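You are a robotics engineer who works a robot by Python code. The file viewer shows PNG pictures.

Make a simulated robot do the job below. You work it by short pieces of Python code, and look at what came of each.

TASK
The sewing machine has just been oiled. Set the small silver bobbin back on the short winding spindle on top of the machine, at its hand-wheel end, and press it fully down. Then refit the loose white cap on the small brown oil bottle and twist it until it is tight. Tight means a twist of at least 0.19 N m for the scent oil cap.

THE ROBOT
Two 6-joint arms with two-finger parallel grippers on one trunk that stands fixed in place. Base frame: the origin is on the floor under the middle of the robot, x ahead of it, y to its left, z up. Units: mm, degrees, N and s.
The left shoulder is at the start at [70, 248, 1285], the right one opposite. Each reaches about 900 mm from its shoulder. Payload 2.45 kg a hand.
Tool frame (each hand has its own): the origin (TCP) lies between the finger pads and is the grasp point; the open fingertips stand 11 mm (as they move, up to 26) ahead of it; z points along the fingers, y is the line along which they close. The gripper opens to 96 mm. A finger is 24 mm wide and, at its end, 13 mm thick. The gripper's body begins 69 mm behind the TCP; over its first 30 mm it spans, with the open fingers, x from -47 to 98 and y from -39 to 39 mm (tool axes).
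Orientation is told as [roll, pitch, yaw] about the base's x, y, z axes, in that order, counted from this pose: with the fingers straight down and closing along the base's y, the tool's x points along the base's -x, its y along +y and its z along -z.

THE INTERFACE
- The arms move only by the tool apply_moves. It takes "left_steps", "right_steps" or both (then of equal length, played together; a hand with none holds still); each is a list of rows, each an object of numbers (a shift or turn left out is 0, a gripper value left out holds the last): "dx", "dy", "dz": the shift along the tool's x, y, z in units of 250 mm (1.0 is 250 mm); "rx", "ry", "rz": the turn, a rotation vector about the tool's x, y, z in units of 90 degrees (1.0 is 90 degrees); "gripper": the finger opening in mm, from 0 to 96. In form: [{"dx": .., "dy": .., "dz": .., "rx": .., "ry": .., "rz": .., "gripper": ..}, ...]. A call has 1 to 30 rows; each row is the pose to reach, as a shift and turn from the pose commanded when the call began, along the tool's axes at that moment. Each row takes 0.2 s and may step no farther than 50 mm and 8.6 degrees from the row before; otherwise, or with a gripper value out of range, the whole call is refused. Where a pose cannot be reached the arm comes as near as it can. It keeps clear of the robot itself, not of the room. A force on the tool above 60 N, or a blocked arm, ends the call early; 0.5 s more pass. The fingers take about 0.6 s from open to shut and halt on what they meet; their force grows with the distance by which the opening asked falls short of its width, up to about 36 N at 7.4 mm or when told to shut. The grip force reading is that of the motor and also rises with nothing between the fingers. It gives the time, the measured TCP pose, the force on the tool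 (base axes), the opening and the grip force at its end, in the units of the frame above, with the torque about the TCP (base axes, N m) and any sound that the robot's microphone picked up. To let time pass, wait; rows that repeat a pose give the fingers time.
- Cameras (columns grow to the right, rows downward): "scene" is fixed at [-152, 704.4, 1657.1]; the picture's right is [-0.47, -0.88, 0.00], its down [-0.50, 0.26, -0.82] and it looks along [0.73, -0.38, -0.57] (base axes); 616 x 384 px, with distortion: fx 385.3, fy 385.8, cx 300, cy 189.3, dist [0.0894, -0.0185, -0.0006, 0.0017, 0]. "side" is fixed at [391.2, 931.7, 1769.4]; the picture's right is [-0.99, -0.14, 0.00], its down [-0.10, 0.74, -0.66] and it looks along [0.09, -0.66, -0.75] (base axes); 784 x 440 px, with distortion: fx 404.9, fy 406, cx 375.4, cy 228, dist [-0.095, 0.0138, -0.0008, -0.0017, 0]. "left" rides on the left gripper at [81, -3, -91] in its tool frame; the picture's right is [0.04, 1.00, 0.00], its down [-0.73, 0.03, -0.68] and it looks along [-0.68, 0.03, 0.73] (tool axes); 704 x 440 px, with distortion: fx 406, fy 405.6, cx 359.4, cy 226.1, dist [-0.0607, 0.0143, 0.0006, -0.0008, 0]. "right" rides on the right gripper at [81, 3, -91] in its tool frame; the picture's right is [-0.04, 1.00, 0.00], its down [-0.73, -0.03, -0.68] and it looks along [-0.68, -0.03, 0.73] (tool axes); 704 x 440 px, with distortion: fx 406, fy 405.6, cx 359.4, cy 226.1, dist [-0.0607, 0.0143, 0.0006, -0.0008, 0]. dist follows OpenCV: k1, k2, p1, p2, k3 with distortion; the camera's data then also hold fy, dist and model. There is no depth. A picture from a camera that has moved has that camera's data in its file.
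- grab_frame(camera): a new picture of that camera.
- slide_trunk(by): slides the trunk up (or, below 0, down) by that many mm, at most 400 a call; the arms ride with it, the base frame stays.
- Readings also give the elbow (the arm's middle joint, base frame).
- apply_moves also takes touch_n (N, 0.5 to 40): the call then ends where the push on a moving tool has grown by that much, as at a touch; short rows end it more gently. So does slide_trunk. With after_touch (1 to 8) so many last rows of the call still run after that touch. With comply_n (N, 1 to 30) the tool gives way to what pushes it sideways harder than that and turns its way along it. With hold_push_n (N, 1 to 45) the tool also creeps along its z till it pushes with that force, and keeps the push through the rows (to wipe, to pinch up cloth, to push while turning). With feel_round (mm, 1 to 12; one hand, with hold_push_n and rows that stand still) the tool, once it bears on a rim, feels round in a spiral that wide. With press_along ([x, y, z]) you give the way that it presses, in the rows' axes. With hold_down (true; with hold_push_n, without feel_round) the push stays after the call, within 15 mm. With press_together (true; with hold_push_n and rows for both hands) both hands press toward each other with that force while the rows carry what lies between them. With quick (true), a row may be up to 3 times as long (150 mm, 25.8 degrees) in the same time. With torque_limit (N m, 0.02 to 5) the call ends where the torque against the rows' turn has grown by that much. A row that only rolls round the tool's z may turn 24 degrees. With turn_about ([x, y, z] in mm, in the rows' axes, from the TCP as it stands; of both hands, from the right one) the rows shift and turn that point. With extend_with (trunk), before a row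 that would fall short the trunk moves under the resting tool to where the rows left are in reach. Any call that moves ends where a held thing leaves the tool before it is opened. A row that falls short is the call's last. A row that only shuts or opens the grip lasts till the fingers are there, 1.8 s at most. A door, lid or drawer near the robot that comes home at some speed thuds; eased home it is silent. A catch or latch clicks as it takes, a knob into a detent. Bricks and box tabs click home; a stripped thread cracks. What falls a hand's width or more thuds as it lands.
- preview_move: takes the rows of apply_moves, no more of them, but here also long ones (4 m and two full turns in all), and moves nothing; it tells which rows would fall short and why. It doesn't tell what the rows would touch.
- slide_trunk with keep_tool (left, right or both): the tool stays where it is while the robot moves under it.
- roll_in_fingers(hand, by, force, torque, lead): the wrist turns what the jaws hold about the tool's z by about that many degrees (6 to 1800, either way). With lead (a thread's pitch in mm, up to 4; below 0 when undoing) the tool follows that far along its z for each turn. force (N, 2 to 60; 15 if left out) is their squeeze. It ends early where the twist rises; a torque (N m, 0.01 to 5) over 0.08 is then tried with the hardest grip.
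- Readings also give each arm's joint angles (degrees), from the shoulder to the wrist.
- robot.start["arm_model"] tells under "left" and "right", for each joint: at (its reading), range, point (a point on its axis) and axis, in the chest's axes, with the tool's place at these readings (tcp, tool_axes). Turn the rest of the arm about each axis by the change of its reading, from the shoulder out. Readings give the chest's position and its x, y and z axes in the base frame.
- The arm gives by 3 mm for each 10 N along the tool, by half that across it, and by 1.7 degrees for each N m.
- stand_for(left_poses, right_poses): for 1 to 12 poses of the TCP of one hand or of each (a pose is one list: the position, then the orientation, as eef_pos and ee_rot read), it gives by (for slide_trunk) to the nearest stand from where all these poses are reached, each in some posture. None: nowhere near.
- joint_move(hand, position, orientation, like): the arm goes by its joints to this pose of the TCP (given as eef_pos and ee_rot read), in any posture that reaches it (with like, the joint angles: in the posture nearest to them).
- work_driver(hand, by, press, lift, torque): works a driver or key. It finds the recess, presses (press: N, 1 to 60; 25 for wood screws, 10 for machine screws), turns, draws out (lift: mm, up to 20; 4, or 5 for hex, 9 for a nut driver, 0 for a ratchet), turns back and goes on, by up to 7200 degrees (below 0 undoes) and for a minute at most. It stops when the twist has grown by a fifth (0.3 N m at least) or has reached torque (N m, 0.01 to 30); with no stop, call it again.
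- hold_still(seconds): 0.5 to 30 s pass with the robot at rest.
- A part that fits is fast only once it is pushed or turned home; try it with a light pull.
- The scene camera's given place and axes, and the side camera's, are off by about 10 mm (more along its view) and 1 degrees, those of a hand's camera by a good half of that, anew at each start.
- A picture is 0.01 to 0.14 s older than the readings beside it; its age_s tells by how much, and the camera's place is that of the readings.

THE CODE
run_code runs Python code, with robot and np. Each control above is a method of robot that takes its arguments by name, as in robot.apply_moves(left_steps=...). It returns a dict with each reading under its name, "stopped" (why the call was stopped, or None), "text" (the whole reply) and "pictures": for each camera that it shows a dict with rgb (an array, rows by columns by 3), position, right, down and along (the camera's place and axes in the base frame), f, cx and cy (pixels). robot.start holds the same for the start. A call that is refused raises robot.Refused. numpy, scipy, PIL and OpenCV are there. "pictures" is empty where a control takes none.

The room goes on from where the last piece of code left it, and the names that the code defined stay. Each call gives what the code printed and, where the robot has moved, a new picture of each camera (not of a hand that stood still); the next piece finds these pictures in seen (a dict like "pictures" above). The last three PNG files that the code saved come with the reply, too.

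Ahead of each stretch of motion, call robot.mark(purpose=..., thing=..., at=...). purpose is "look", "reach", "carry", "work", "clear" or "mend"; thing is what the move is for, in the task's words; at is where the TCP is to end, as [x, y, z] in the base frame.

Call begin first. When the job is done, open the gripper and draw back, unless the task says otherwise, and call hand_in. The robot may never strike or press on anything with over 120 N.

Request:
begin()

```text
The code runs in /workdir/runs/start0.
t: 0.0
left_eef_pos: [564.2, 248.3, 1321.2]
left_ee_rot: [0.1, 0.2, 0.0]
left_contact_force: [0.1, -0.1, 0.3]
left_moment: [0.0, -0.01, -0.02]
left_width: 95.8
left_finger_force: 0.1
left_joint angles: [155.1, 0.0, 0.0, 86.0, 0.0, -68.9, 0.0]
left_elbow: [257.2, 246.2, 1611.5]
right_eef_pos: [563.7, -247.7, 1323.5]
right_ee_rot: [0.0, 0.2, -0.1]
right_contact_force: [0.1, -0.1, 0.3]
right_moment: [-0.03, 0.0, 0.0]
right_width: 96.0
right_finger_force: 0.2
right_joint angles: [155.2, 0.0, 0.0, 85.7, 0.0, -69.3, 0.0]
right_elbow: [252.8, -246.5, 1613.5]
trunk travel left (down, up): [-769.0, 71.0]
chest position: [3.8, 0.8, 1283.9]
chest axes: [[1.0, 0.0, -0.0037], [0.0, 1.0, 0.0], [0.0037, 0.0, 1.0]]
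at 0 s; pictures: scene, right, left, side
```

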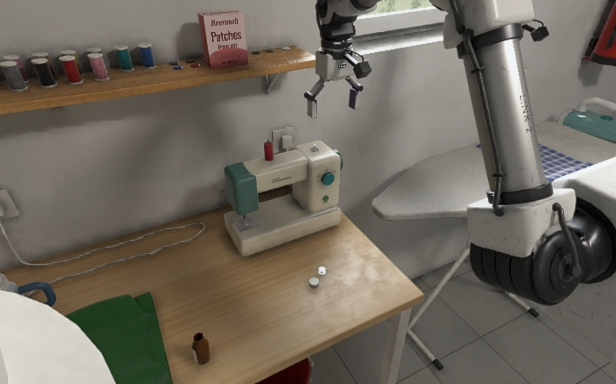

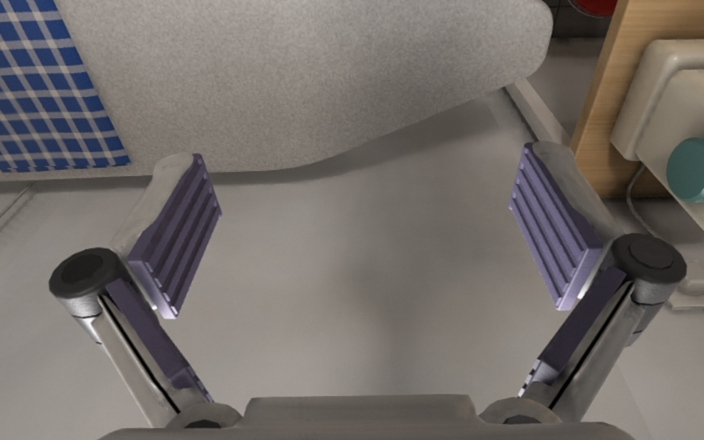

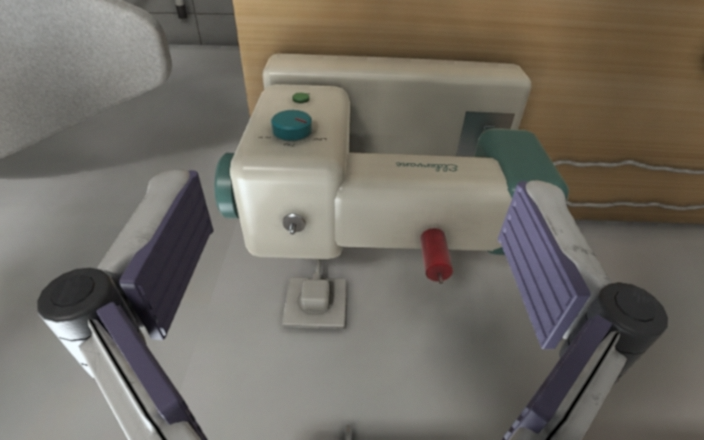

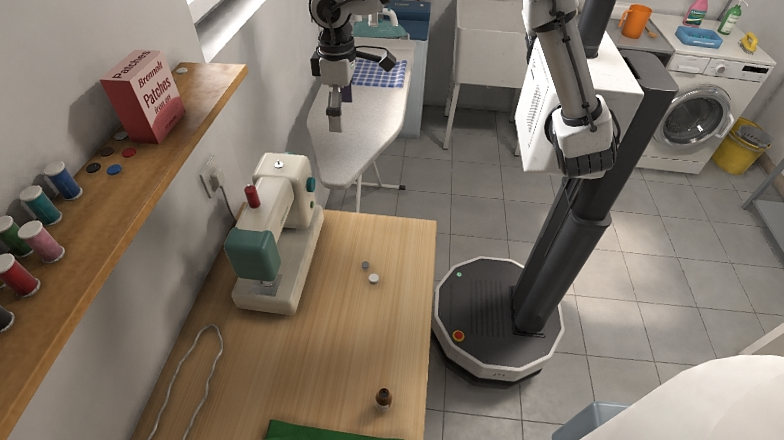

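```python
import cv2, json
from PIL import Image
S=robot.start
print(S.keys())
for k,v in S['pictures'].items():
    print(k,{a:(b if a!='rgb' else b.shape) for a,b in v.items()})
print(S['arm_model'])
def crop(p,x0,y0,x1,y1,s,name):
    im=Image.fromarray(p['rgb'][y0:y1,x0:x1]).resize(((x1-x0)*s,(y1-y0)*s),Image.BICUBIC); im.save(name)
P=S['pictures']
crop(P['scene'],170,240,350,384,6,'a.png')
crop(P['side'],330,245,430,425,6,'b.png')
crop(P['left'],230,150,360,280,7,'c.png')
```

```text
dict_keys(['stopped', 'text', 't', 'left_eef_pos', 'left_ee_rot', 'left_contact_force', 'left_moment', 'left_width', 'left_finger_force', 'left_joint angles', 'left_elbow', 'right_eef_pos', 'right_ee_rot', 'right_contact_force', 'right_moment', 'right_width', 'right_finger_force', 'right_joint angles', 'right_elbow', 'trunk travel left (down, up)', 'chest position', 'chest axes', 'pictures', 'arm_model'])
scene {'position': array([-152. ,  704.4, 1657.1]), 'right': array([-0.466 , -0.8848,  0.    ]), 'down': array([-0.5008,  0.2638, -0.8244]), 'along': array([ 0.7294, -0.3841, -0.5661]), 'f': 385.3, 'cx': 300.0, 'cy': 189.3, 'fy': 385.8, 'dist': array([ 0.0894, -0.0185, -0.0006,  0.0017,  0.    ]), 'model': 'radial', 'age_s': 0.031, 'rgb': (384, 616, 3)}
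right {'position': array([ 483.5, -245. , 1413.6]), 'right': array([4.080e-02, 9.992e-01, 3.000e-04]), 'down': array([ 0.7342, -0.0302,  0.6783]), 'along': array([ 0.6778, -0.0275, -0.7347]), 'f': 406.0, 'cx': 359.4, 'cy': 226.1, 'fy': 405.6, 'dist': array([-0.0607,  0.0143,  0.0006, -0.0008,  0.    ]), 'model': 'radial', 'age_s': 0.023, 'rgb': (440, 704, 3)}
left {'position': array([ 483.6,  244. , 1410.8]), 'right': array([-3.960e-02,  9.992e-01, -3.000e-04]), 'down': array([0.7332, 0.0292, 0.6794]), 'along': array([ 0.6789,  0.0267, -0.7338]), 'f': 406.0, 'cx': 359.4, 'cy': 226.1, 'fy': 405.6, 'dist': array([-0.0607,  0.0143,  0.0006, -0.0008,  0.    ]), 'model': 'radial', 'age_s': 0.041, 'rgb': (440, 704, 3)}
side {'position': array([ 391.2,  931.7, 1769.4]), 'right': array([-0.9903, -0.1392,  0.    ]), 'down': array([-0.104 ,  0.7396, -0.6649]), 'along': array([ 0.0926, -0.6585, -0.7469]), 'f': 404.9, 'cx': 375.4, 'cy': 228.0, 'fy': 406.0, 'dist': array([-0.095 ,  0.0138, -0.0008, -0.0017,  0.    ]), 'model': 'radial', 'age_s': 0.053, 'rgb': (440, 784, 3)}
{'left': {'at': [155.08, 0.0, 0.0, 85.99, 0.0, -68.93, 0.0], 'range': [[-66.0, 170.0], [-23.0, 147.0], [0.0, 0.0], [2.0, 144.0], [-164.0, 164.0], [-115.0, 115.0], [-172.0, 172.0]], 'point': [[65.2, 175.9, 0.5], [65.2, 248.2, 0.5], [112.4, 248.2, 102.9], [250.5, 248.2, 328.9], [354.6, 248.2, 322.7], [552.5, 248.2, 247.9], [552.9, 248.2, 192.9]], 'axis': [[0.0, -1.0, 0.0], [-0.9084, 0.0, 0.418], [0.0, 0.0, 0.0], [0.0, 1.0, -0.0001], [-0.9354, 0.0, 0.3535], [0.0, -1.0, 0.0], [-0.0064, 0.0, 1.0]], 'slides': [False, False, False, False, False, False, False], 'tcp': [553.9, 248.2, 41.3], 'tool_axes': [[-1.0, 0.0, -0.0064], [0.0, 1.0, 0.0], [0.0064, 0.0, -1.0]]}, 'right': {'at': [155.16, 0.0, 0.0, 85.75, -0.01, -69.25, 0.0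], 'range': [[-66.0, 170.0], [-23.0, 147.0], [0.0, 0.0], [2.0, 144.0], [-164.0, 164.0], [-115.0, 115.0], [-172.0, 172.0]], 'point': [[65.2, -175.9, 0.5], [65.2, -248.3, 0.5], [112.2, -248.3, 103.0], [250.0, -248.3, 329.2], [354.2, -248.3, 323.5], [552.5, -248.3, 249.9], [552.9, -248.3, 194.9]], 'axis': [[0.0, -1.0, 0.0], [0.909, 0.0, -0.4168], [0.0, 0.0, 0.0], [0.0, 1.0, 0.0001], [0.9374, 0.0, -0.3482], [0.0, -1.0, 0.0], [0.0064, 0.0, -1.0]], 'slides': [False, False, False, False, False, False, False], 'tcp': [553.9, -248.3, 43.3], 'tool_axes': [[-1.0, 0.0, -0.0064], [0.0, 1.0, 0.0], [0.0064, 0.0, -1.0]]}}
at 0 s; pictures: a.png, b.png, c.png
```

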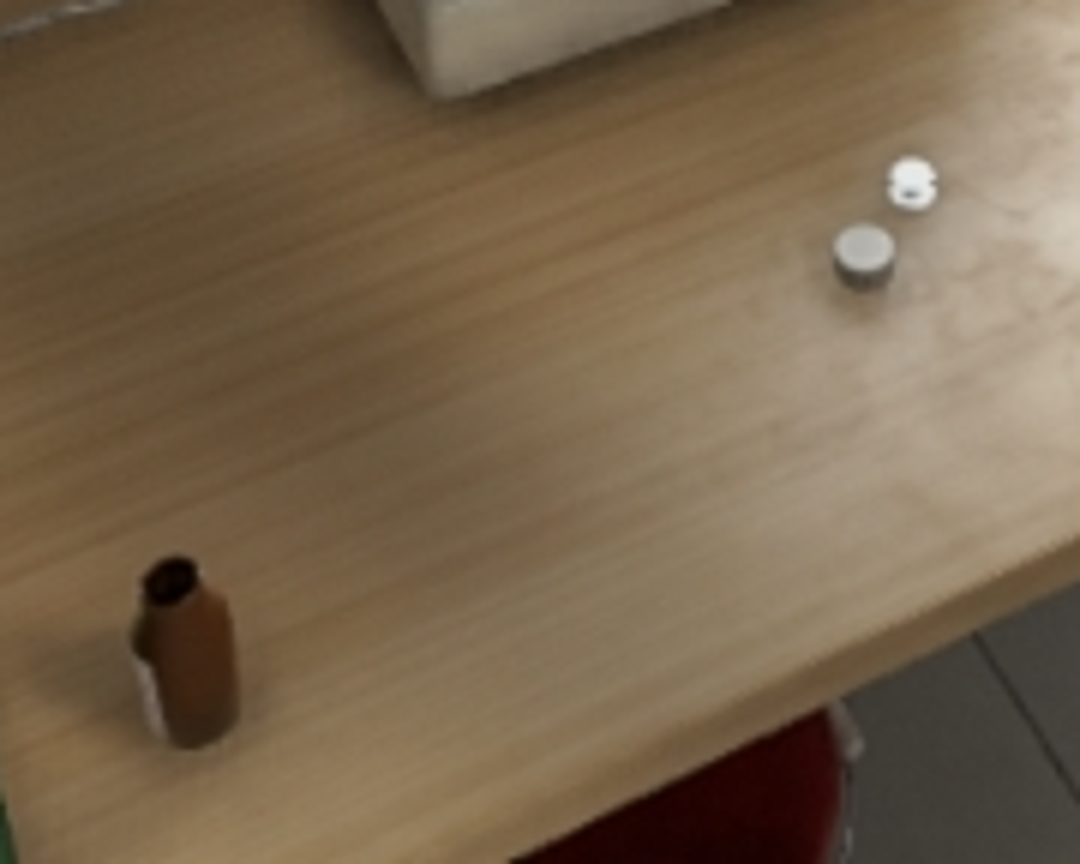

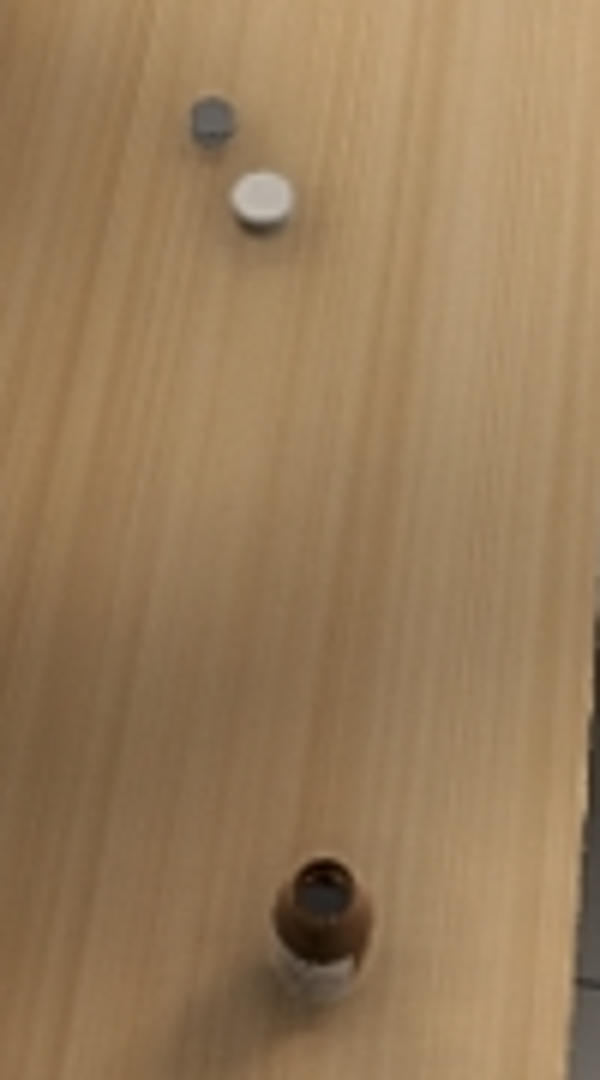

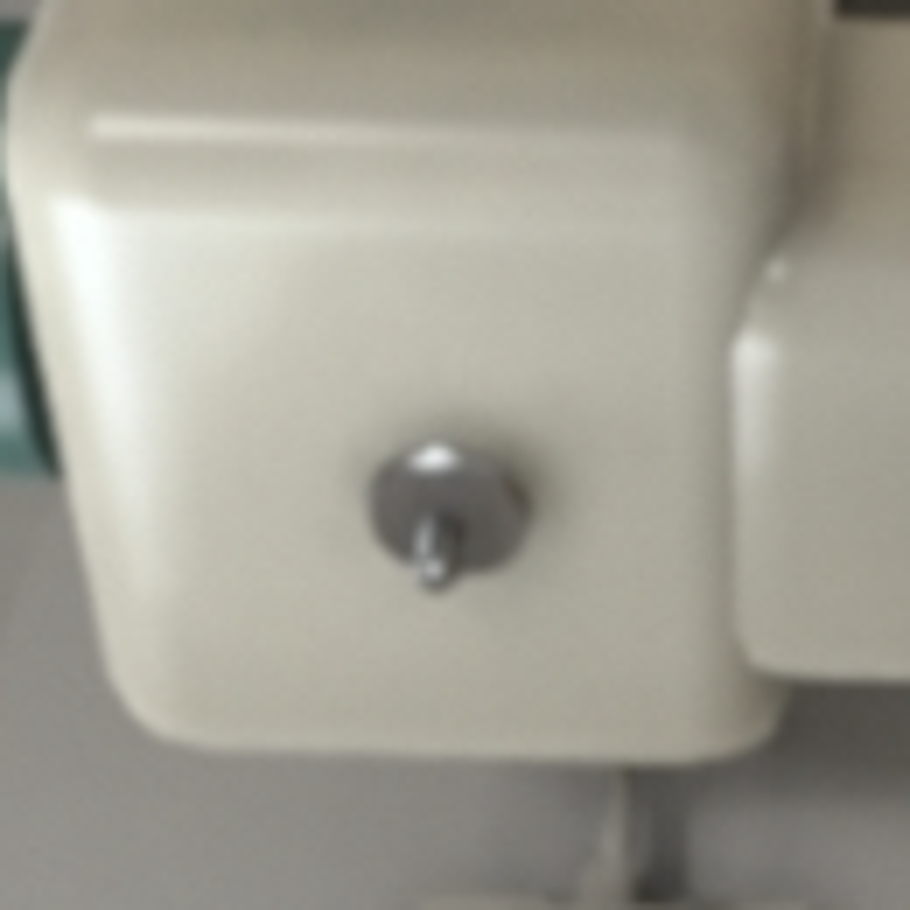

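```python
from scipy.spatial.transform import Rotation as Rot, Slerp
def Kof(p): return np.array([[p['f'],0,p['cx']],[0,p.get('fy',p['f']),p['cy']],[0,0,1.]])
def ray(p,u,v):
    n=cv2.undistortPointsIter(np.array([[[u,v]]],float),Kof(p),np.array(p['dist'],float),None,None,(3,50,1e-9))[0,0]
    d=n[0]*np.array(p['right'])+n[1]*np.array(p['down'])+np.array(p['along'])
    return np.array(p['position'],float),d/np.linalg.norm(d)
def proj(p,X):
    X=np.atleast_2d(np.array(X,float))-np.array(p['position'])
    c=np.stack([X@np.array(p['right']),X@np.array(p['down']),X@np.array(p['along'])],1)
    return cv2.projectPoints(c,np.zeros(3),np.zeros(3),Kof(p),np.array(p['dist'],float))[0][:,0]
def tri(rs):
    A=np.zeros((3,3));b=np.zeros(3)
    for o,d in rs:
        M=np.eye(3)-np.outer(d,d);A+=M;b+=M@o
    X=np.linalg.solve(A,b)
    return X,[round(float(np.linalg.norm(np.cross(X-o,d))),1) for o,d in rs]
def onz(p,u,v,z):
    o,d=ray(p,u,v);return o+d*(z-o[2])/d[2]
np.set_printoptions(precision=2,suppress=True)
def un(x0,y0,s,u,v): return (x0+(u+.5)/s-.5,y0+(v+.5)/s-.5)
sc=lambda u,v:ray(P['scene'],*un(170,240,6,u,v)); sd=lambda u,v:ray(P['side'],*un(330,245,6,u,v))
print('bobbin top',tri([sc(911,176),sd(212,115)]))
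print('cap top',tri([sc(864,247),sd(263,196)]))
print('bottle top',tri([sc(171,581),sd(323,886)]))
print('bottle bottom',tri([sc(197,715),sd(317,962)]))
print('spindle',tri([ray(P['scene'],314,149),ray(P['side'],277.5,165),ray(P['left'],293.7,222)]))
print('table corner',tri([ray(P['scene'],424,293),ray(P['side'],436,221)]))
print('spool',tri([ray(P['scene'],268,143),ray(P['side'],249,188),ray(P['left'],439,272)]))
for h in ['left','right']:
    print(h,proj(P['scene'],S[h+'_eef_pos']),proj(P['side'],S[h+'_eef_pos']))
crop(P['scene'],250,50,380,190,7,'a.png')
crop(P['side'],235,70,375,210,7,'b.png')
```

```text
bobbin top (array([510.68, 278.79, 856.87]), [12.6, 12.6])
cap top (array([480.6 , 321.52, 859.28]), [12.2, 12.2])
bottle top (array([411.37, 647.59, 922.6 ]), [12.2, 12.2])
bottle bottom (array([411.97, 648.46, 842.08]), [12.7, 12.7])
spindle (array([ 746.86,  185.52, 1109.48]), [14.2, 8.8, 10.3])
table corner (array([321.11,  73.51, 842.08]), [10.9, 10.9])
spool (array([ 759.13,  326.44, 1159.05]), [14.6, 8.2, 9.2])
left [[330.51 100.97]] [[337.1  114.54]]
right [[487.57  65.89]] [[372.87  19.  ]]
at 0 s; pictures: a.png, b.png
```

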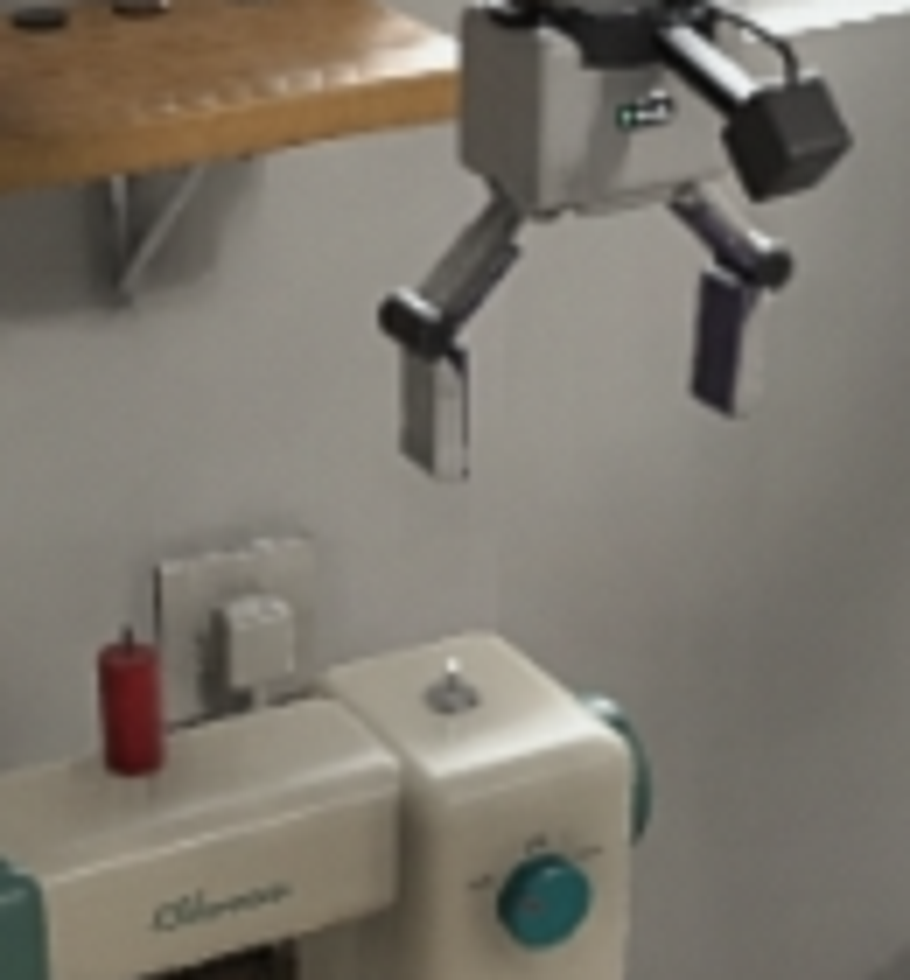

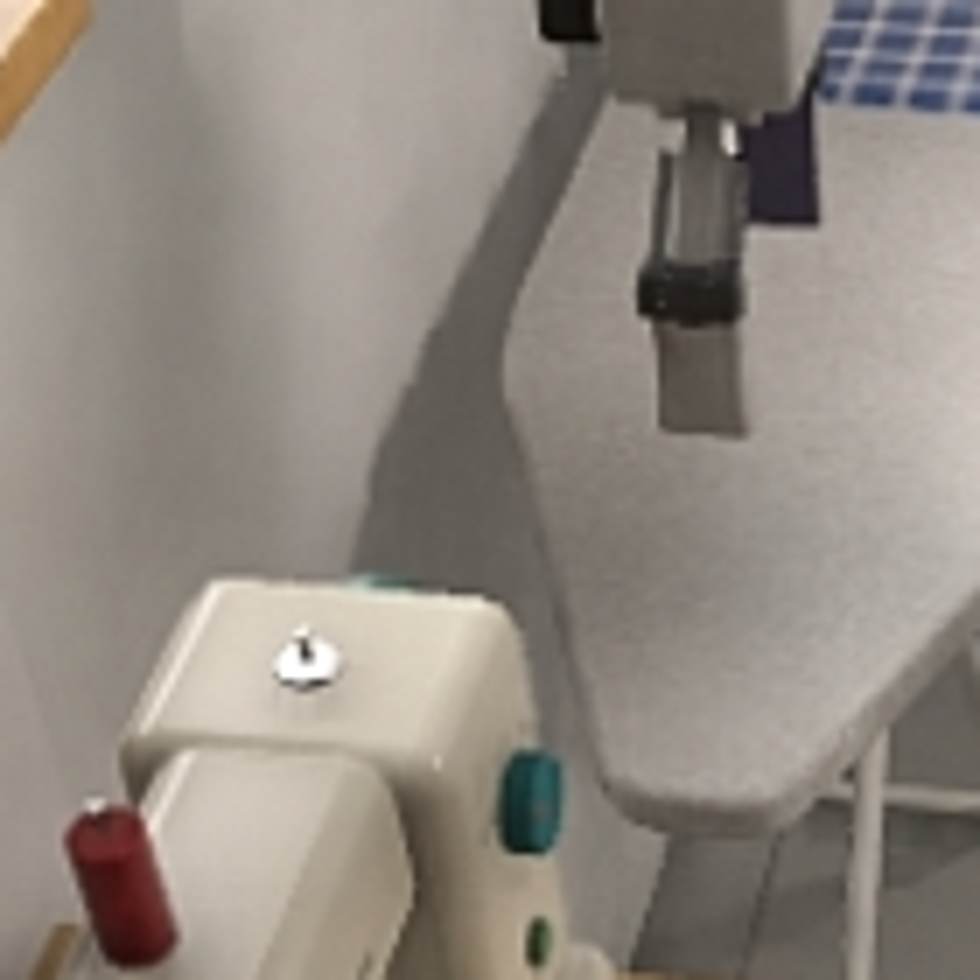

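```python
crop(P['scene'],0,0,360,130,3,'a.png')
crop(P['side'],0,30,280,330,3,'b.png')
for pose in ([747,185,1150,0,0,0],[747,185,1135,0,0,0],[760,185,1150,0,0,0],[770,185,1150,0,0,0],[760,185,1150,0,-15,0],[510,279,868,0,0,0],[411,648,945,0,0,0]):
    try:
        r=robot.stand_for(left_poses=[pose]); print(pose,r['text'])
    except Exception as e: print(pose,e)
print(robot.stand_for(left_poses=[[747,185,1150,0,0,0],[510,279,868,0,0,0],[411,648,945,0,0,0]]))
print(robot.stand_for(right_poses=[[411,648,880,90,0,-20]]))
print(robot.stand_for(right_poses=[[480,321,870,0,0,0]]))
```

```text
[747, 185, 1150, 0, 0, 0] by: None
[747, 185, 1135, 0, 0, 0] by: None
[760, 185, 1150, 0, 0, 0] by: None
[770, 185, 1150, 0, 0, 0] by: None
[760, 185, 1150, 0, -15, 0] by: 0.0
[510, 279, 868, 0, 0, 0] by: 0.0
[411, 648, 945, 0, 0, 0] by: 0.0
{'stopped': None, 'text': 'by: None', 'by': None, 'pictures': {}}
{'stopped': None, 'text': 'by: None', 'by': None, 'pictures': {}}
{'stopped': None, 'text': 'by: None', 'by': None, 'pictures': {}}
at 0 s; pictures: scene, side, a.png, b.png
```

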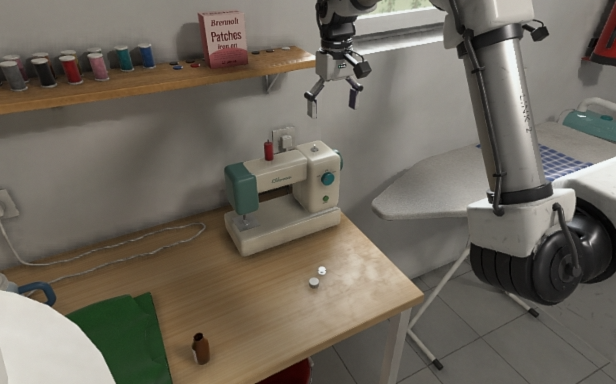

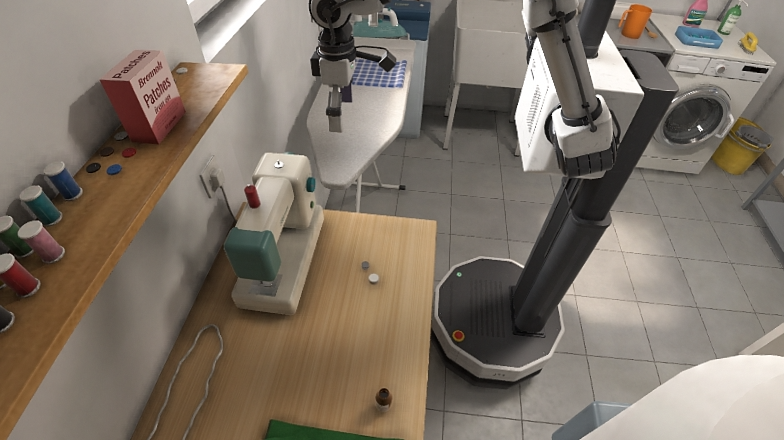

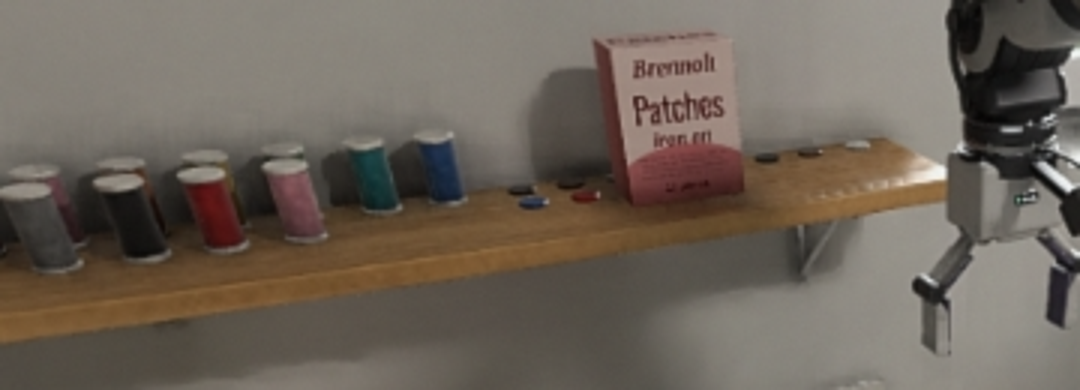

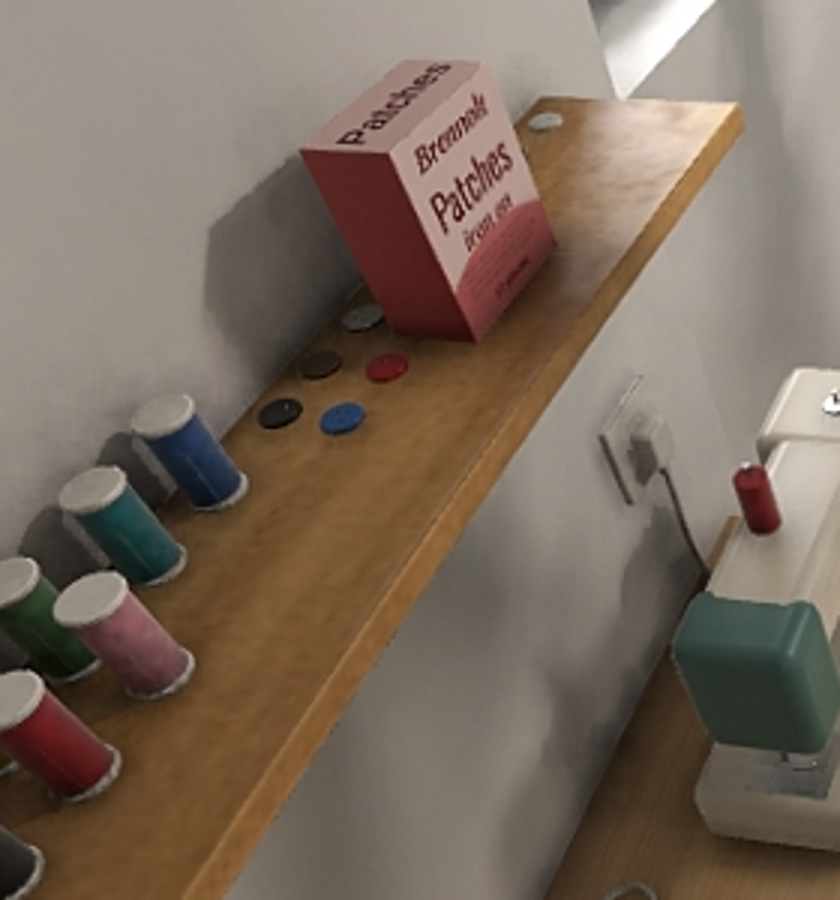

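```python
from scipy.optimize import least_squares
A=lambda u,v:un(170,240,6,u,v); B=lambda u,v:un(330,245,6,u,v)
A2=lambda u,v:un(250,50,7,u,v); B2=lambda u,v:un(235,70,7,u,v)
A3=lambda u,v:un(0,0,3,u,v); B3=lambda u,v:un(0,30,3,u,v)
L1=lambda u,v:un(230,150,7,u,v)
obs={
'bobbin':dict(scene=A(911,176),side=B(212,115)),
'cap':dict(scene=A(864,247),side=B(263,196)),
'btop':dict(scene=A(171,581),side=B(323,886)),
'disc':dict(scene=A2(452,692),side=B2(307,660),left=L1(448,512)),
'tip':dict(scene=A2(452,664),side=B2(302,632),left=L1(435,573)),
'corner':dict(scene=(424,293),side=(436,221)),
'spool':dict(scene=A2(128,652),side=B2(105,832),left=(439,272)),
'green':dict(scene=(325.5,199),side=B2(541,942),left=(301,97)),
'dial':dict(scene=A2(551,906),side=B2(543,805),left=(291.5,119)),
'wbutton':dict(scene=A3(857,145),side=B3(545,121)),
'rbutton':dict(scene=A3(586,196),side=B3(387,367)),
'bbutton':dict(scene=A3(533,202),side=B3(343,417)),
'pink':dict(scene=A3(285,166),side=B3(91,598)),
'boxtl':dict(scene=A3(609,47),side=B3(390,154)),
'boxtr':dict(scene=A3(731,40),side=B3(481,63)),
'shelfback':dict(scene=A3(885,138),side=B3(541,97)),
}
known={'f1':(dict(scene=A2(440,468),side=B2(703,434)),np.array([564.2,248.3+53,1310.2])),
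       'f2':(dict(scene=A2(720,405),side=B2(782,225)),np.array([564.2,248.3-49,1310.2]))}
cams=['scene','side','left']; sig={'scene':(10,1),'side':(10,1),'left':(5,.55)}
def adj(p,x):
    R=Rot.from_rotvec(np.radians(x[3:])).as_matrix(); q=dict(p)
    q['position']=np.array(p['position'])+x[:3]
    for k in ('right','down','along'): q[k]=R@np.array(p[k])
    return q
names=list(obs)
X0=np.array([tri([ray(P[c],*uv) for c,uv in obs[n].items()])[0] for n in names])
def res(x):
    Q={c:adj(P[c],x[6*i:6*i+6]) for i,c in enumerate(cams)}; X=x[18:].reshape(-1,3); r=[]
    for i,c in enumerate(cams): r+=list(x[6*i:6*i+3]/sig[c][0]*1.5)+list(x[6*i+3:6*i+6]/sig[c][1]*1.5)
    for n,Xi in zip(names,X):
        for c,uv in obs[n].items(): r+=list((proj(Q[c],Xi)[0]-uv)/.5)
    for n,(o,Xi) in known.items():
        for c,uv in o.items(): r+=list((proj(Q[c],Xi)[0]-uv)/1.)
    return np.array(r)
sol=least_squares(res,np.r_[np.zeros(18),X0.ravel()])
print(sol.cost,sol.x[:18].reshape(3,6))
for n,X in zip(names,sol.x[18:].reshape(-1,3)): print(n,X)
CX={c:sol.x[6*i:6*i+6] for i,c in enumerate(cams)}
Q={c:adj(P[c],CX[c]) for c in cams}
zs=sol.x[18:].reshape(-1,3)[names.index('shelfback')][2]
print('shelf front corner',onz(Q['side'],*B3(738,103),zs),onz(Q['side'],*B3(190,890),zs))
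AM=S['arm_model']
def fk(h,q,chest=np.array([3.8,0.8,1283.9]),pts=False):
    m=AM[h]; R=np.eye(3); t=np.zeros(3); out=[]
    for i in range(7):
        p=np.array(m['point'][i]); out.append(R@p+t+chest)
        if i==2: continue
        Ri=Rot.from_rotvec(np.array(m['axis'][i])*np.radians(q[i]-m['at'][i])).as_matrix()
        t=t+R@(p-Ri@p); R=R@Ri
    T=R@np.array(m['tcp'])+t+chest; Rt=R@np.array(m['tool_axes']).T
    return (T,Rt,out) if pts else (T,Rt)
print(fk('left',S['left_joint angles'],pts=True))
R0=np.diag([-1.,1,-1])
def Rof(rpy): return Rot.from_euler('xyz',rpy,degrees=True).as_matrix()@R0
def rpyof(R): return Rot.from_matrix(R@R0).as_euler('xyz',degrees=True)
print(Rof([0,-15,0]))
```

```text
10.226399924164479 [[12.2  -4.16 -2.84 -0.01 -0.8   0.13]
 [-2.35  5.93  5.8   0.7  -0.42  0.36]
 [-2.59 -0.04  1.55 -0.18  0.29  0.06]]
bobbin [521.16 291.86 869.13]
cap [491.09 334.14 871.76]
btop [420.96 655.69 935.16]
disc [ 753.71  188.49 1112.81]
tip [ 753.27  188.38 1125.97]
corner [333.94  91.18 854.96]
spool [ 768.28  330.22 1159.3 ]
green [687.   183.62 970.07]
dial [ 675.08  183.55 1046.82]
wbutton [ 927.71  192.06 1362.85]
rbutton [ 885.81  470.89 1362.11]
bbutton [ 885.87  515.35 1362.99]
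pink [ 874.72  689.17 1413.28]
boxtl [ 840.32  444.84 1482.11]
boxtr [ 847.43  341.26 1479.52]
shelfback [ 956.22  146.99 1357.82]
shelf front corner [ 797.21  145.86 1357.82] [ 792.58  784.32 1357.82]
(array([ 557.74,  249.  , 1325.32]), array([[-1.  ,  0.  ,  0.01],
       [ 0.  ,  1.  , -0.  ],
       [-0.01,  0.  , -1.  ]]), [array([  69. ,  176.7, 1284.4]), array([  69. ,  249. , 1284.4]), array([ 116.16,  249.  , 1386.82]), array([ 254.19,  249.  , 1612.86]), array([ 358.29,  249.  , 1606.68]), array([ 556.2 ,  249.  , 1531.92]), array([ 556.64,  249.  , 1476.92])])
[[-0.97  0.    0.26]
 [ 0.    1.    0.  ]
 [-0.26  0.   -0.97]]
at 0 s; pictures: none, as the robot has not moved
```

```python
crop(P['scene'],360,130,560,240,5,'a.png')
crop(P['side'],300,30,430,200,6,'b.png')
# cloth corner and board tip
for z in (820,850,880,910):
    print(z,'cloth',onz(P['right'],131,165,z),onz(Q['side'],406,87,z),onz(Q['side'],352,85,z),'tip',onz(P['right'],552,30,z),onz(Q['left'],168,55,z),onz(Q['side'],340,184,z),onz(Q['scene'],373,204,z))
def ik(h,T,R,q0,cz=1283.9):
    m=AM[h]; idx=[0,1,3,4,5,6]; lo=np.array([m['range'][i][0] for i in idx]); hi=np.array([m['range'][i][1] for i in idx])
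    def f(x):
        q=np.zeros(7);q[idx]=x; t,r=fk(h,q,np.array([3.8,.8,cz]))
        return np.r_[t-T,200*Rot.from_matrix(r@R.T).as_rotvec()]
    s=least_squares(f,np.clip(np.array(q0)[idx],lo+1e-3,hi-1e-3),bounds=(lo,hi)); q=np.zeros(7);q[idx]=s.x
    return q,round(float(np.linalg.norm(s.fun)),1)
for cz in (1284,1200,1130,1034,984,940):
    print(cz)
    for n,T,rpy in (('bob',[516,292,880],[0,-15,-10]),('spin',[748,188,1140],[0,-15,-10]),('cap',[491,334,882],[0,0,0]),('bot',[421,656,950],[0,0,30])):
        print('  ',n,*ik('left',np.array(T),Rof(rpy),S['left_joint angles'],cz))
```

```text
820 cloth [ 866.56 -666.23  820.  ] [ 503.31 -743.13  820.  ] [ 750.54 -727.99  820.  ] tip [667.62  18.21 820.  ] [698.14 -27.19 820.  ] [669.04 -66.53 820.  ] [755.93 -64.83 820.  ]
850 cloth [ 847.21 -644.94  850.  ] [ 499.72 -690.34  850.  ] [ 739.18 -675.67  850.  ] tip [658.31   4.91 850.  ] [687.15 -13.46 850.  ] [660.24 -35.   850.  ] [723.72 -37.32 850.  ]
880 cloth [ 827.85 -623.66  880.  ] [ 496.12 -637.56  880.  ] [ 727.82 -623.36  880.  ] tip [649.01  -8.4  880.  ] [676.15   0.28 880.  ] [651.44  -3.46 880.  ] [691.51  -9.81 880.  ]
910 cloth [ 808.49 -602.37  910.  ] [ 492.53 -584.77  910.  ] [ 716.46 -571.05  910.  ] tip [639.7 -21.7 910. ] [665.15  14.01 910.  ] [642.64  28.08 910.  ] [659.3   17.71 910.  ]
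1284
   bob [111.03  10.11   0.   110.12  -6.07  13.39 -13.81] 0.0
   spin [121.23  -5.25   0.    58.35   5.47 -48.14  -8.28] 0.0
   cap [111.87  15.     0.   104.38 -38.68  -8.96  24.39] 0.0
   bot [134.13  68.26   0.    84.18 -63.06 -46.74  22.58] 0.0
1200
   bob [124.16  11.5    0.   116.95  10.24   7.36 -30.65] 0.0
   spin [126.22  -5.04   0.    52.76   5.18 -58.7   -7.67] 0.0
   cap [124.66  16.77   0.   110.71 -36.64 -16.05  21.67] 0.0
   bot [156.6   76.43   0.    87.8  -75.53 -67.34  27.69] 0.0
1130
   bob [135.05  12.24   0.   120.02 -84.4   -3.66  64.17] 0.0
   spin [127.77  -4.75   0.    43.02   4.73 -69.98  -6.91] 0.0
   cap [134.99  17.63   0.   113.39 -32.22 -23.77  17.36] 0.0
   bot [169.12  77.42   0.    88.11 -77.08 -79.74  28.13] 0.0
1034
   bob [148.99  12.27   0.   120.17 -23.55 -15.19   4.37] 0.0
   spin [120.56  -4.26   0.    10.41   3.77 -94.08  -5.22] 6.2
   cap [147.85  17.53   0.   113.09 -25.47 -36.48  11.47] 0.0
   bot [170.    66.09   0.    82.44 -64.97 -84.71  23.04] 6.7
984
   bob [155.33  11.83   0.   118.38 -17.04 -23.03  -1.41] 0.0
   spin [124.36  -4.11   0.    10.41   4.04 -94.53  -5.16] 22.5
   cap [153.55  16.9    0.   111.13 -22.13 -43.8    8.71] 0.0
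   bot [170.    60.59   0.    77.99 -59.2  -87.94  19.53] 8.3
940
   bob [160.18  11.24   0.   115.76 -13.36 -30.29  -4.44] 0.0
   spin [127.56  -3.96   0.    10.41   4.28 -94.45  -5.11] 38.6
   cap [157.86  16.08   0.   108.4  -19.44 -50.52   6.5 ] 0.0
   bot [170.    56.2    0.    73.47 -54.85 -91.19  16.33] 7.8
at 0 s; pictures: a.png, b.png
```

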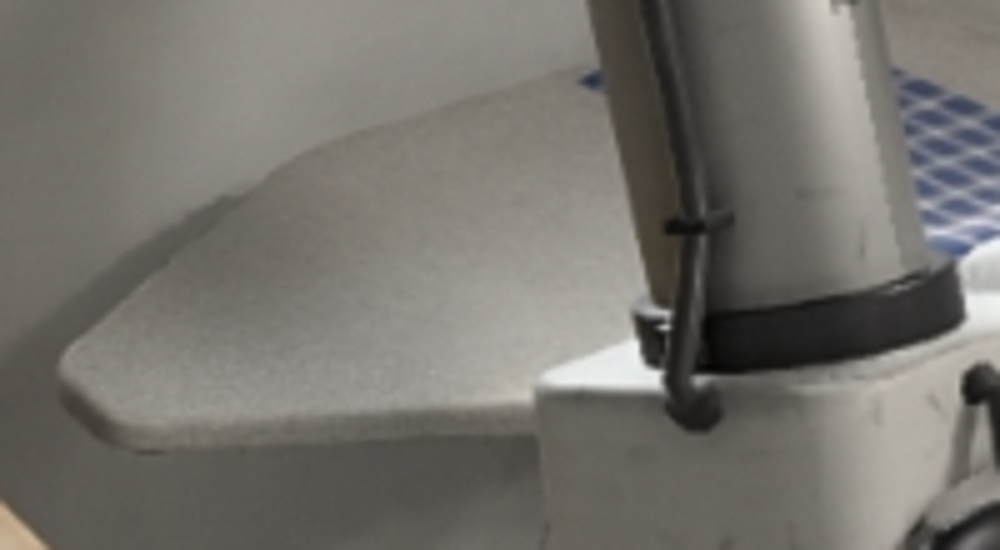

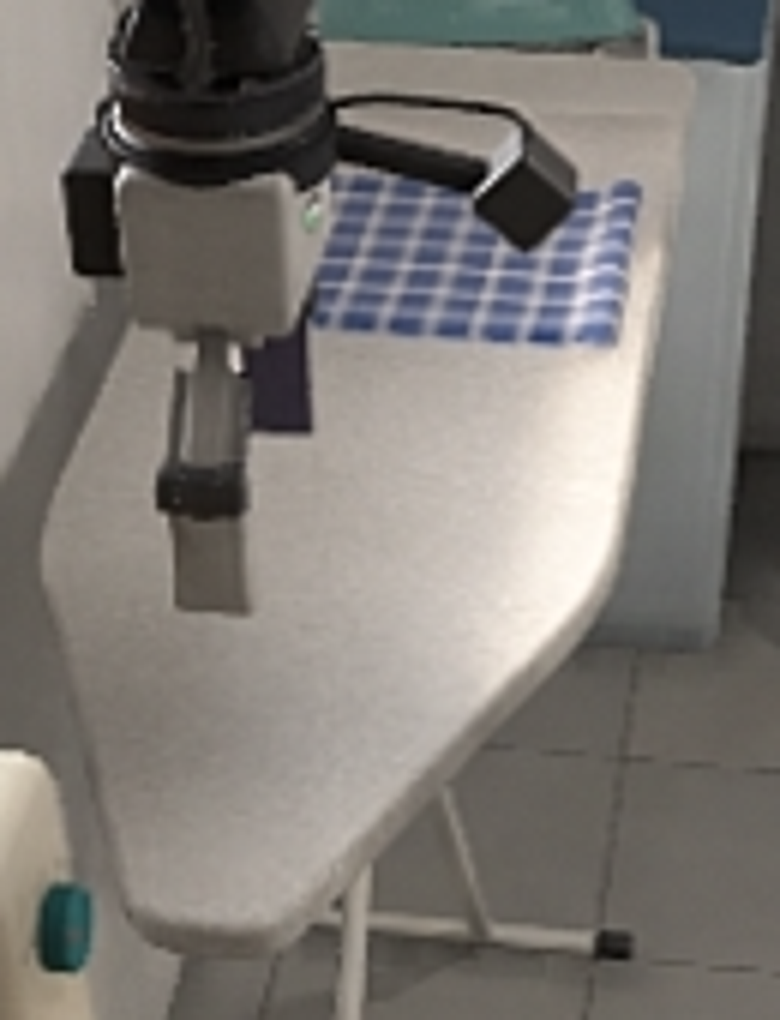

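```python
LOG=[]
last=dict(S)
def keep(r,tag=None,show=True):
    global last
    last={**last,**{k:v for k,v in r.items() if k!='pictures'}}
    if show:
        print('\n'.join(l for l in r['text'].split('\n') if not l.startswith('right_') and not l.startswith('chest axes')))
    return r
def snap(tag,cam='left'):
    r=robot.grab_frame(camera=cam); p=r['pictures'][cam]
    p=dict(p); p['tag']=tag; p['T']=np.array(last['left_eef_pos']); p['rpy']=np.array(last['left_ee_rot']); p['w']=last['left_width']
    V[tag]=p; return p
V={}
def rows_for(h,way,vmax=42,wmax=7.5,g=None,nmin=3,hold=0):
    """way: list of (pos,rpy); smooth spline through them from the present pose"""
    from scipy.interpolate import PchipInterpolator
    T0=np.array(last[h+'_eef_pos'],float); Rr=Rof(last[h+'_ee_rot'])
    Ps=[T0]+[np.array(w[0],float) for w in way]; Rs=[Rr]+[Rof(w[1]) for w in way]
    d=[max(np.linalg.norm(Ps[i+1]-Ps[i])/vmax,np.degrees(Rot.from_matrix(Rs[i].T@Rs[i+1]).magnitude())/wmax,1e-3) for i in range(len(way))]
    s=np.r_[0,np.cumsum(d)]; sp=PchipInterpolator(s,np.array(Ps)); sl=Slerp(s,Rot.from_matrix(Rs))
    n=max(nmin,int(np.ceil(s[-1])))
    while True:
        w=np.array([min(1,(i+.7)/2.5,(n-i-.3)/2.5) for i in range(n)]); u=np.clip(np.cumsum(w)/w.sum()*s[-1],0,s[-1])
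        pp=np.vstack([T0,sp(u)]); rr=sl(np.r_[0,u])
        if np.linalg.norm(np.diff(pp,axis=0),axis=1).max()<=vmax*1.1 and np.degrees((rr[:-1].inv()*rr[1:]).magnitude()).max()<=min(8.5,wmax*1.1): break
        n+=1
    rows=[]
    for i in range(1,n+1):
        t=Rr.T@(pp[i]-T0)/250; rv=np.degrees(Rot.from_matrix(Rr.T@rr[i].as_matrix()).as_rotvec())/90
        row=dict(dx=float(t[0]),dy=float(t[1]),dz=float(t[2]),rx=float(rv[0]),ry=float(rv[1]),rz=float(rv[2]))
        if g is not None: row['gripper']=float(g)
        rows.append(row)
    return rows+[dict(rows[-1]) for _ in range(hold)]
def rel(h,d,n=1,g=None):
    t=Rof(last[h+'_ee_rot']).T@np.array(d,float)/250; rows=[]
    for i in range(1,n+1):
        row=dict(dx=float(t[0]*i/n),dy=float(t[1]*i/n),dz=float(t[2]*i/n))
        if g is not None: row['gripper']=float(g)
        rows.append(row)
    return rows
V['start']=dict(P['left'],T=np.array(S['left_eef_pos']),rpy=np.array(S['left_ee_rot']),w=96)
robot.mark(purpose='reach',thing='small silver bobbin',at=[517,292,882])
r=keep(robot.slide_trunk(by=-300))
p=snap('v1')
```

```text
t: 4.1
left_eef_pos: [562.9, 248.4, 1022.5]
left_ee_rot: [0.1, 0.2, 0.0]
left_contact_force: [-0.7, -0.2, 0.5]
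left_moment: [0.03, -0.01, 0.0]
left_width: 95.8
left_finger_force: 0.0
left_joint angles: [155.0, 0.0, 0.0, 85.6, 0.1, -69.2, 0.0]
left_elbow: [257.0, 248.4, 1312.2]
trunk travel left (down, up): [-469.0, 371.0]
chest position: [3.6, 0.6, 984.2]
at 4 s; pictures: scene, right, left, side
```

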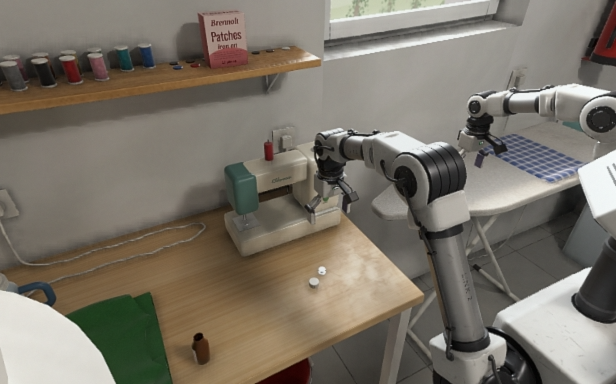

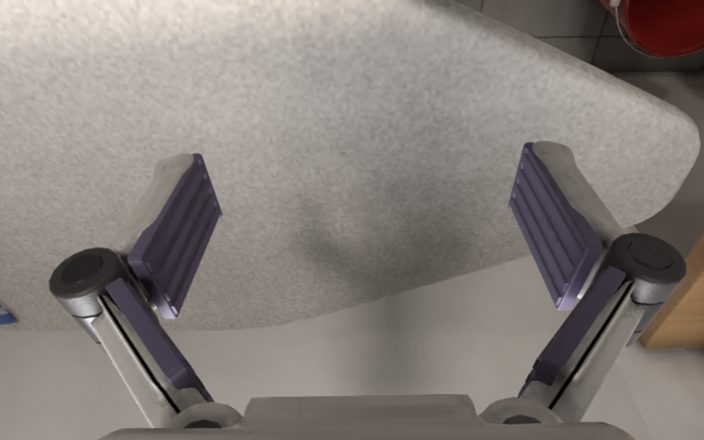

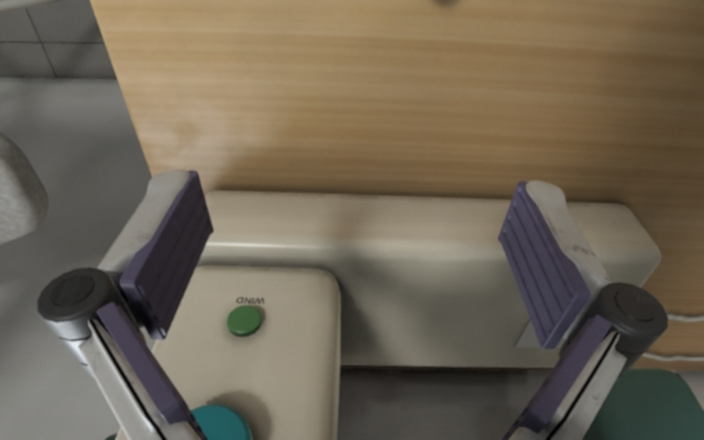

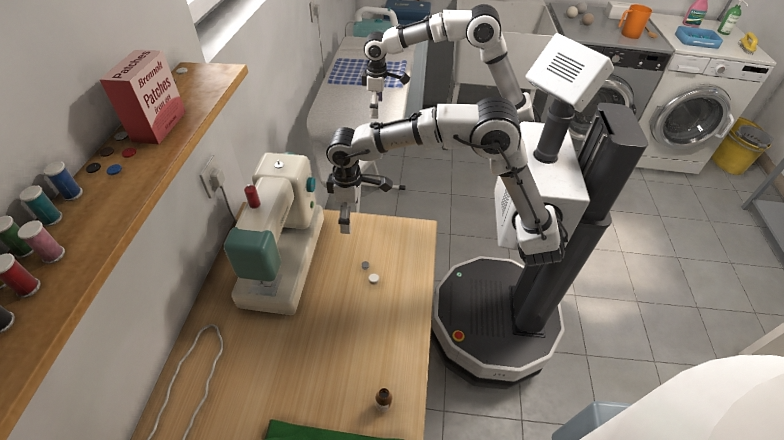

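```python
RB=[0,-12,-10]
r=keep(robot.apply_moves(left_steps=rows_for('left',[([502,294,950],RB)],g=36,vmax=30)))
p=snap('v2')
print(proj(p,[521,292,868]),proj(p,[491,334,871]))
crop(p,280,0,520,150,4,'a.png')
```

```text
t: 6.5
left_eef_pos: [501.3, 292.9, 950.0]
left_ee_rot: [-0.2, -12.0, -10.1]
left_contact_force: [-0.1, 0.3, 0.2]
left_moment: [-0.01, -0.01, -0.03]
left_width: 35.7
left_finger_force: 0.0
left_joint angles: [164.4, 11.2, 0.0, 115.0, -12.5, -37.8, -5.2]
left_elbow: [196.2, 322.0, 1331.1]
left joints allow a turn about the tool's z of: [160.0, -170.0]
trunk travel left (down, up): [-469.0, 371.0]
chest position: [3.4, 1.1, 984.2]
[[364.23 100.  ]] [[462.08  30.63]]
at 7 s; pictures: scene, left, side, a.png
```

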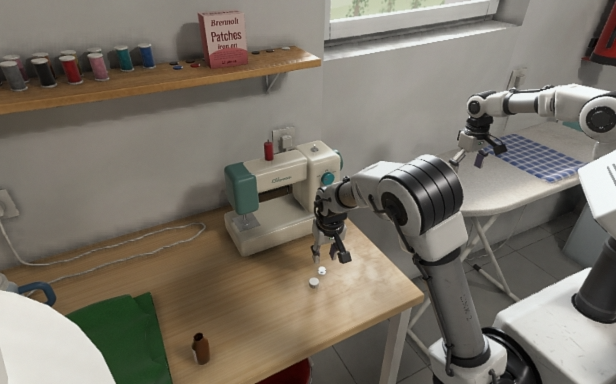

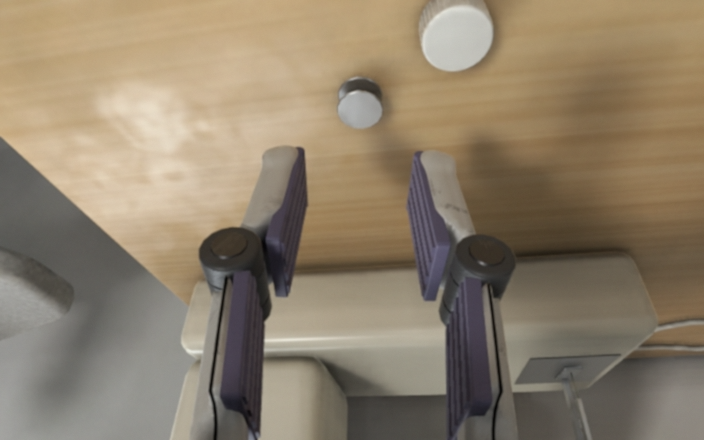

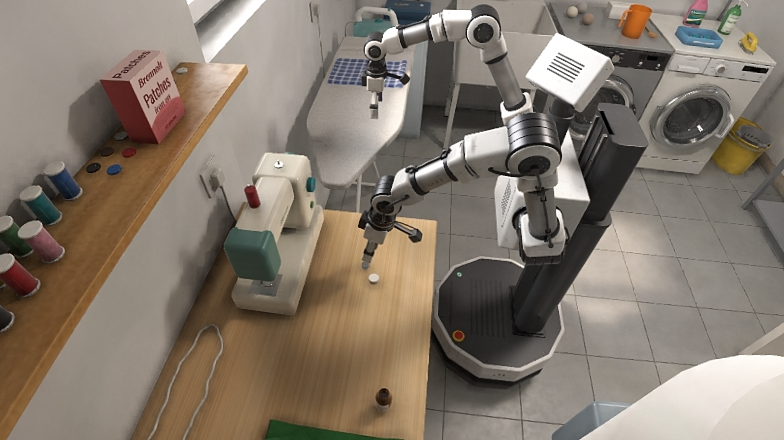

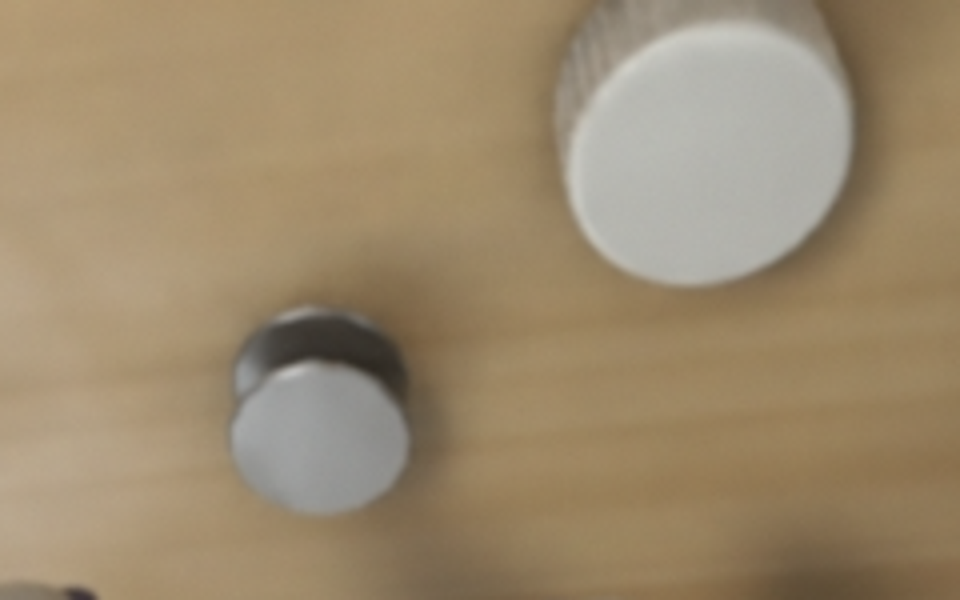

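```python
def avgsnap(tag,n=6,cam='left'):
    ims=[]
    for i in range(n):
        p=snap(tag,cam); ims.append(p['rgb'].astype(float))
    p['rgb']=np.mean(ims,0).round().astype(np.uint8); return p
def cropg(p,x0,y0,x1,y1,s,name,gam=1.,pts=None,curves=None):
    a=(255*(p['rgb'][y0:y1,x0:x1]/255.)**gam).astype(np.uint8)
    im=np.array(Image.fromarray(a).resize(((x1-x0)*s,(y1-y0)*s),Image.BICUBIC))
    tf=lambda q:((np.array(q)-[x0,y0]+.5)*s-.5)
    if pts is not None:
        for q in pts: cv2.circle(im,tuple(int(round(v)) for v in tf(q)),2,(255,0,0),-1)
    if curves is not None:
        for c in curves: cv2.polylines(im,[np.round(tf(c)*16).astype(np.int32)],False,(0,255,0),1,cv2.LINE_AA,4)
    Image.fromarray(im).save(name)
p=avgsnap('v2')
cropg(p,240,130,480,320,5,'a.png',.6)
cropg(V['v1'],100,160,240,350,5,'b.png',.6)
cropg(V['v1'],480,170,620,360,5,'c.png',.6)
```

```text
at 7 s; pictures: a.png, b.png, c.png
```

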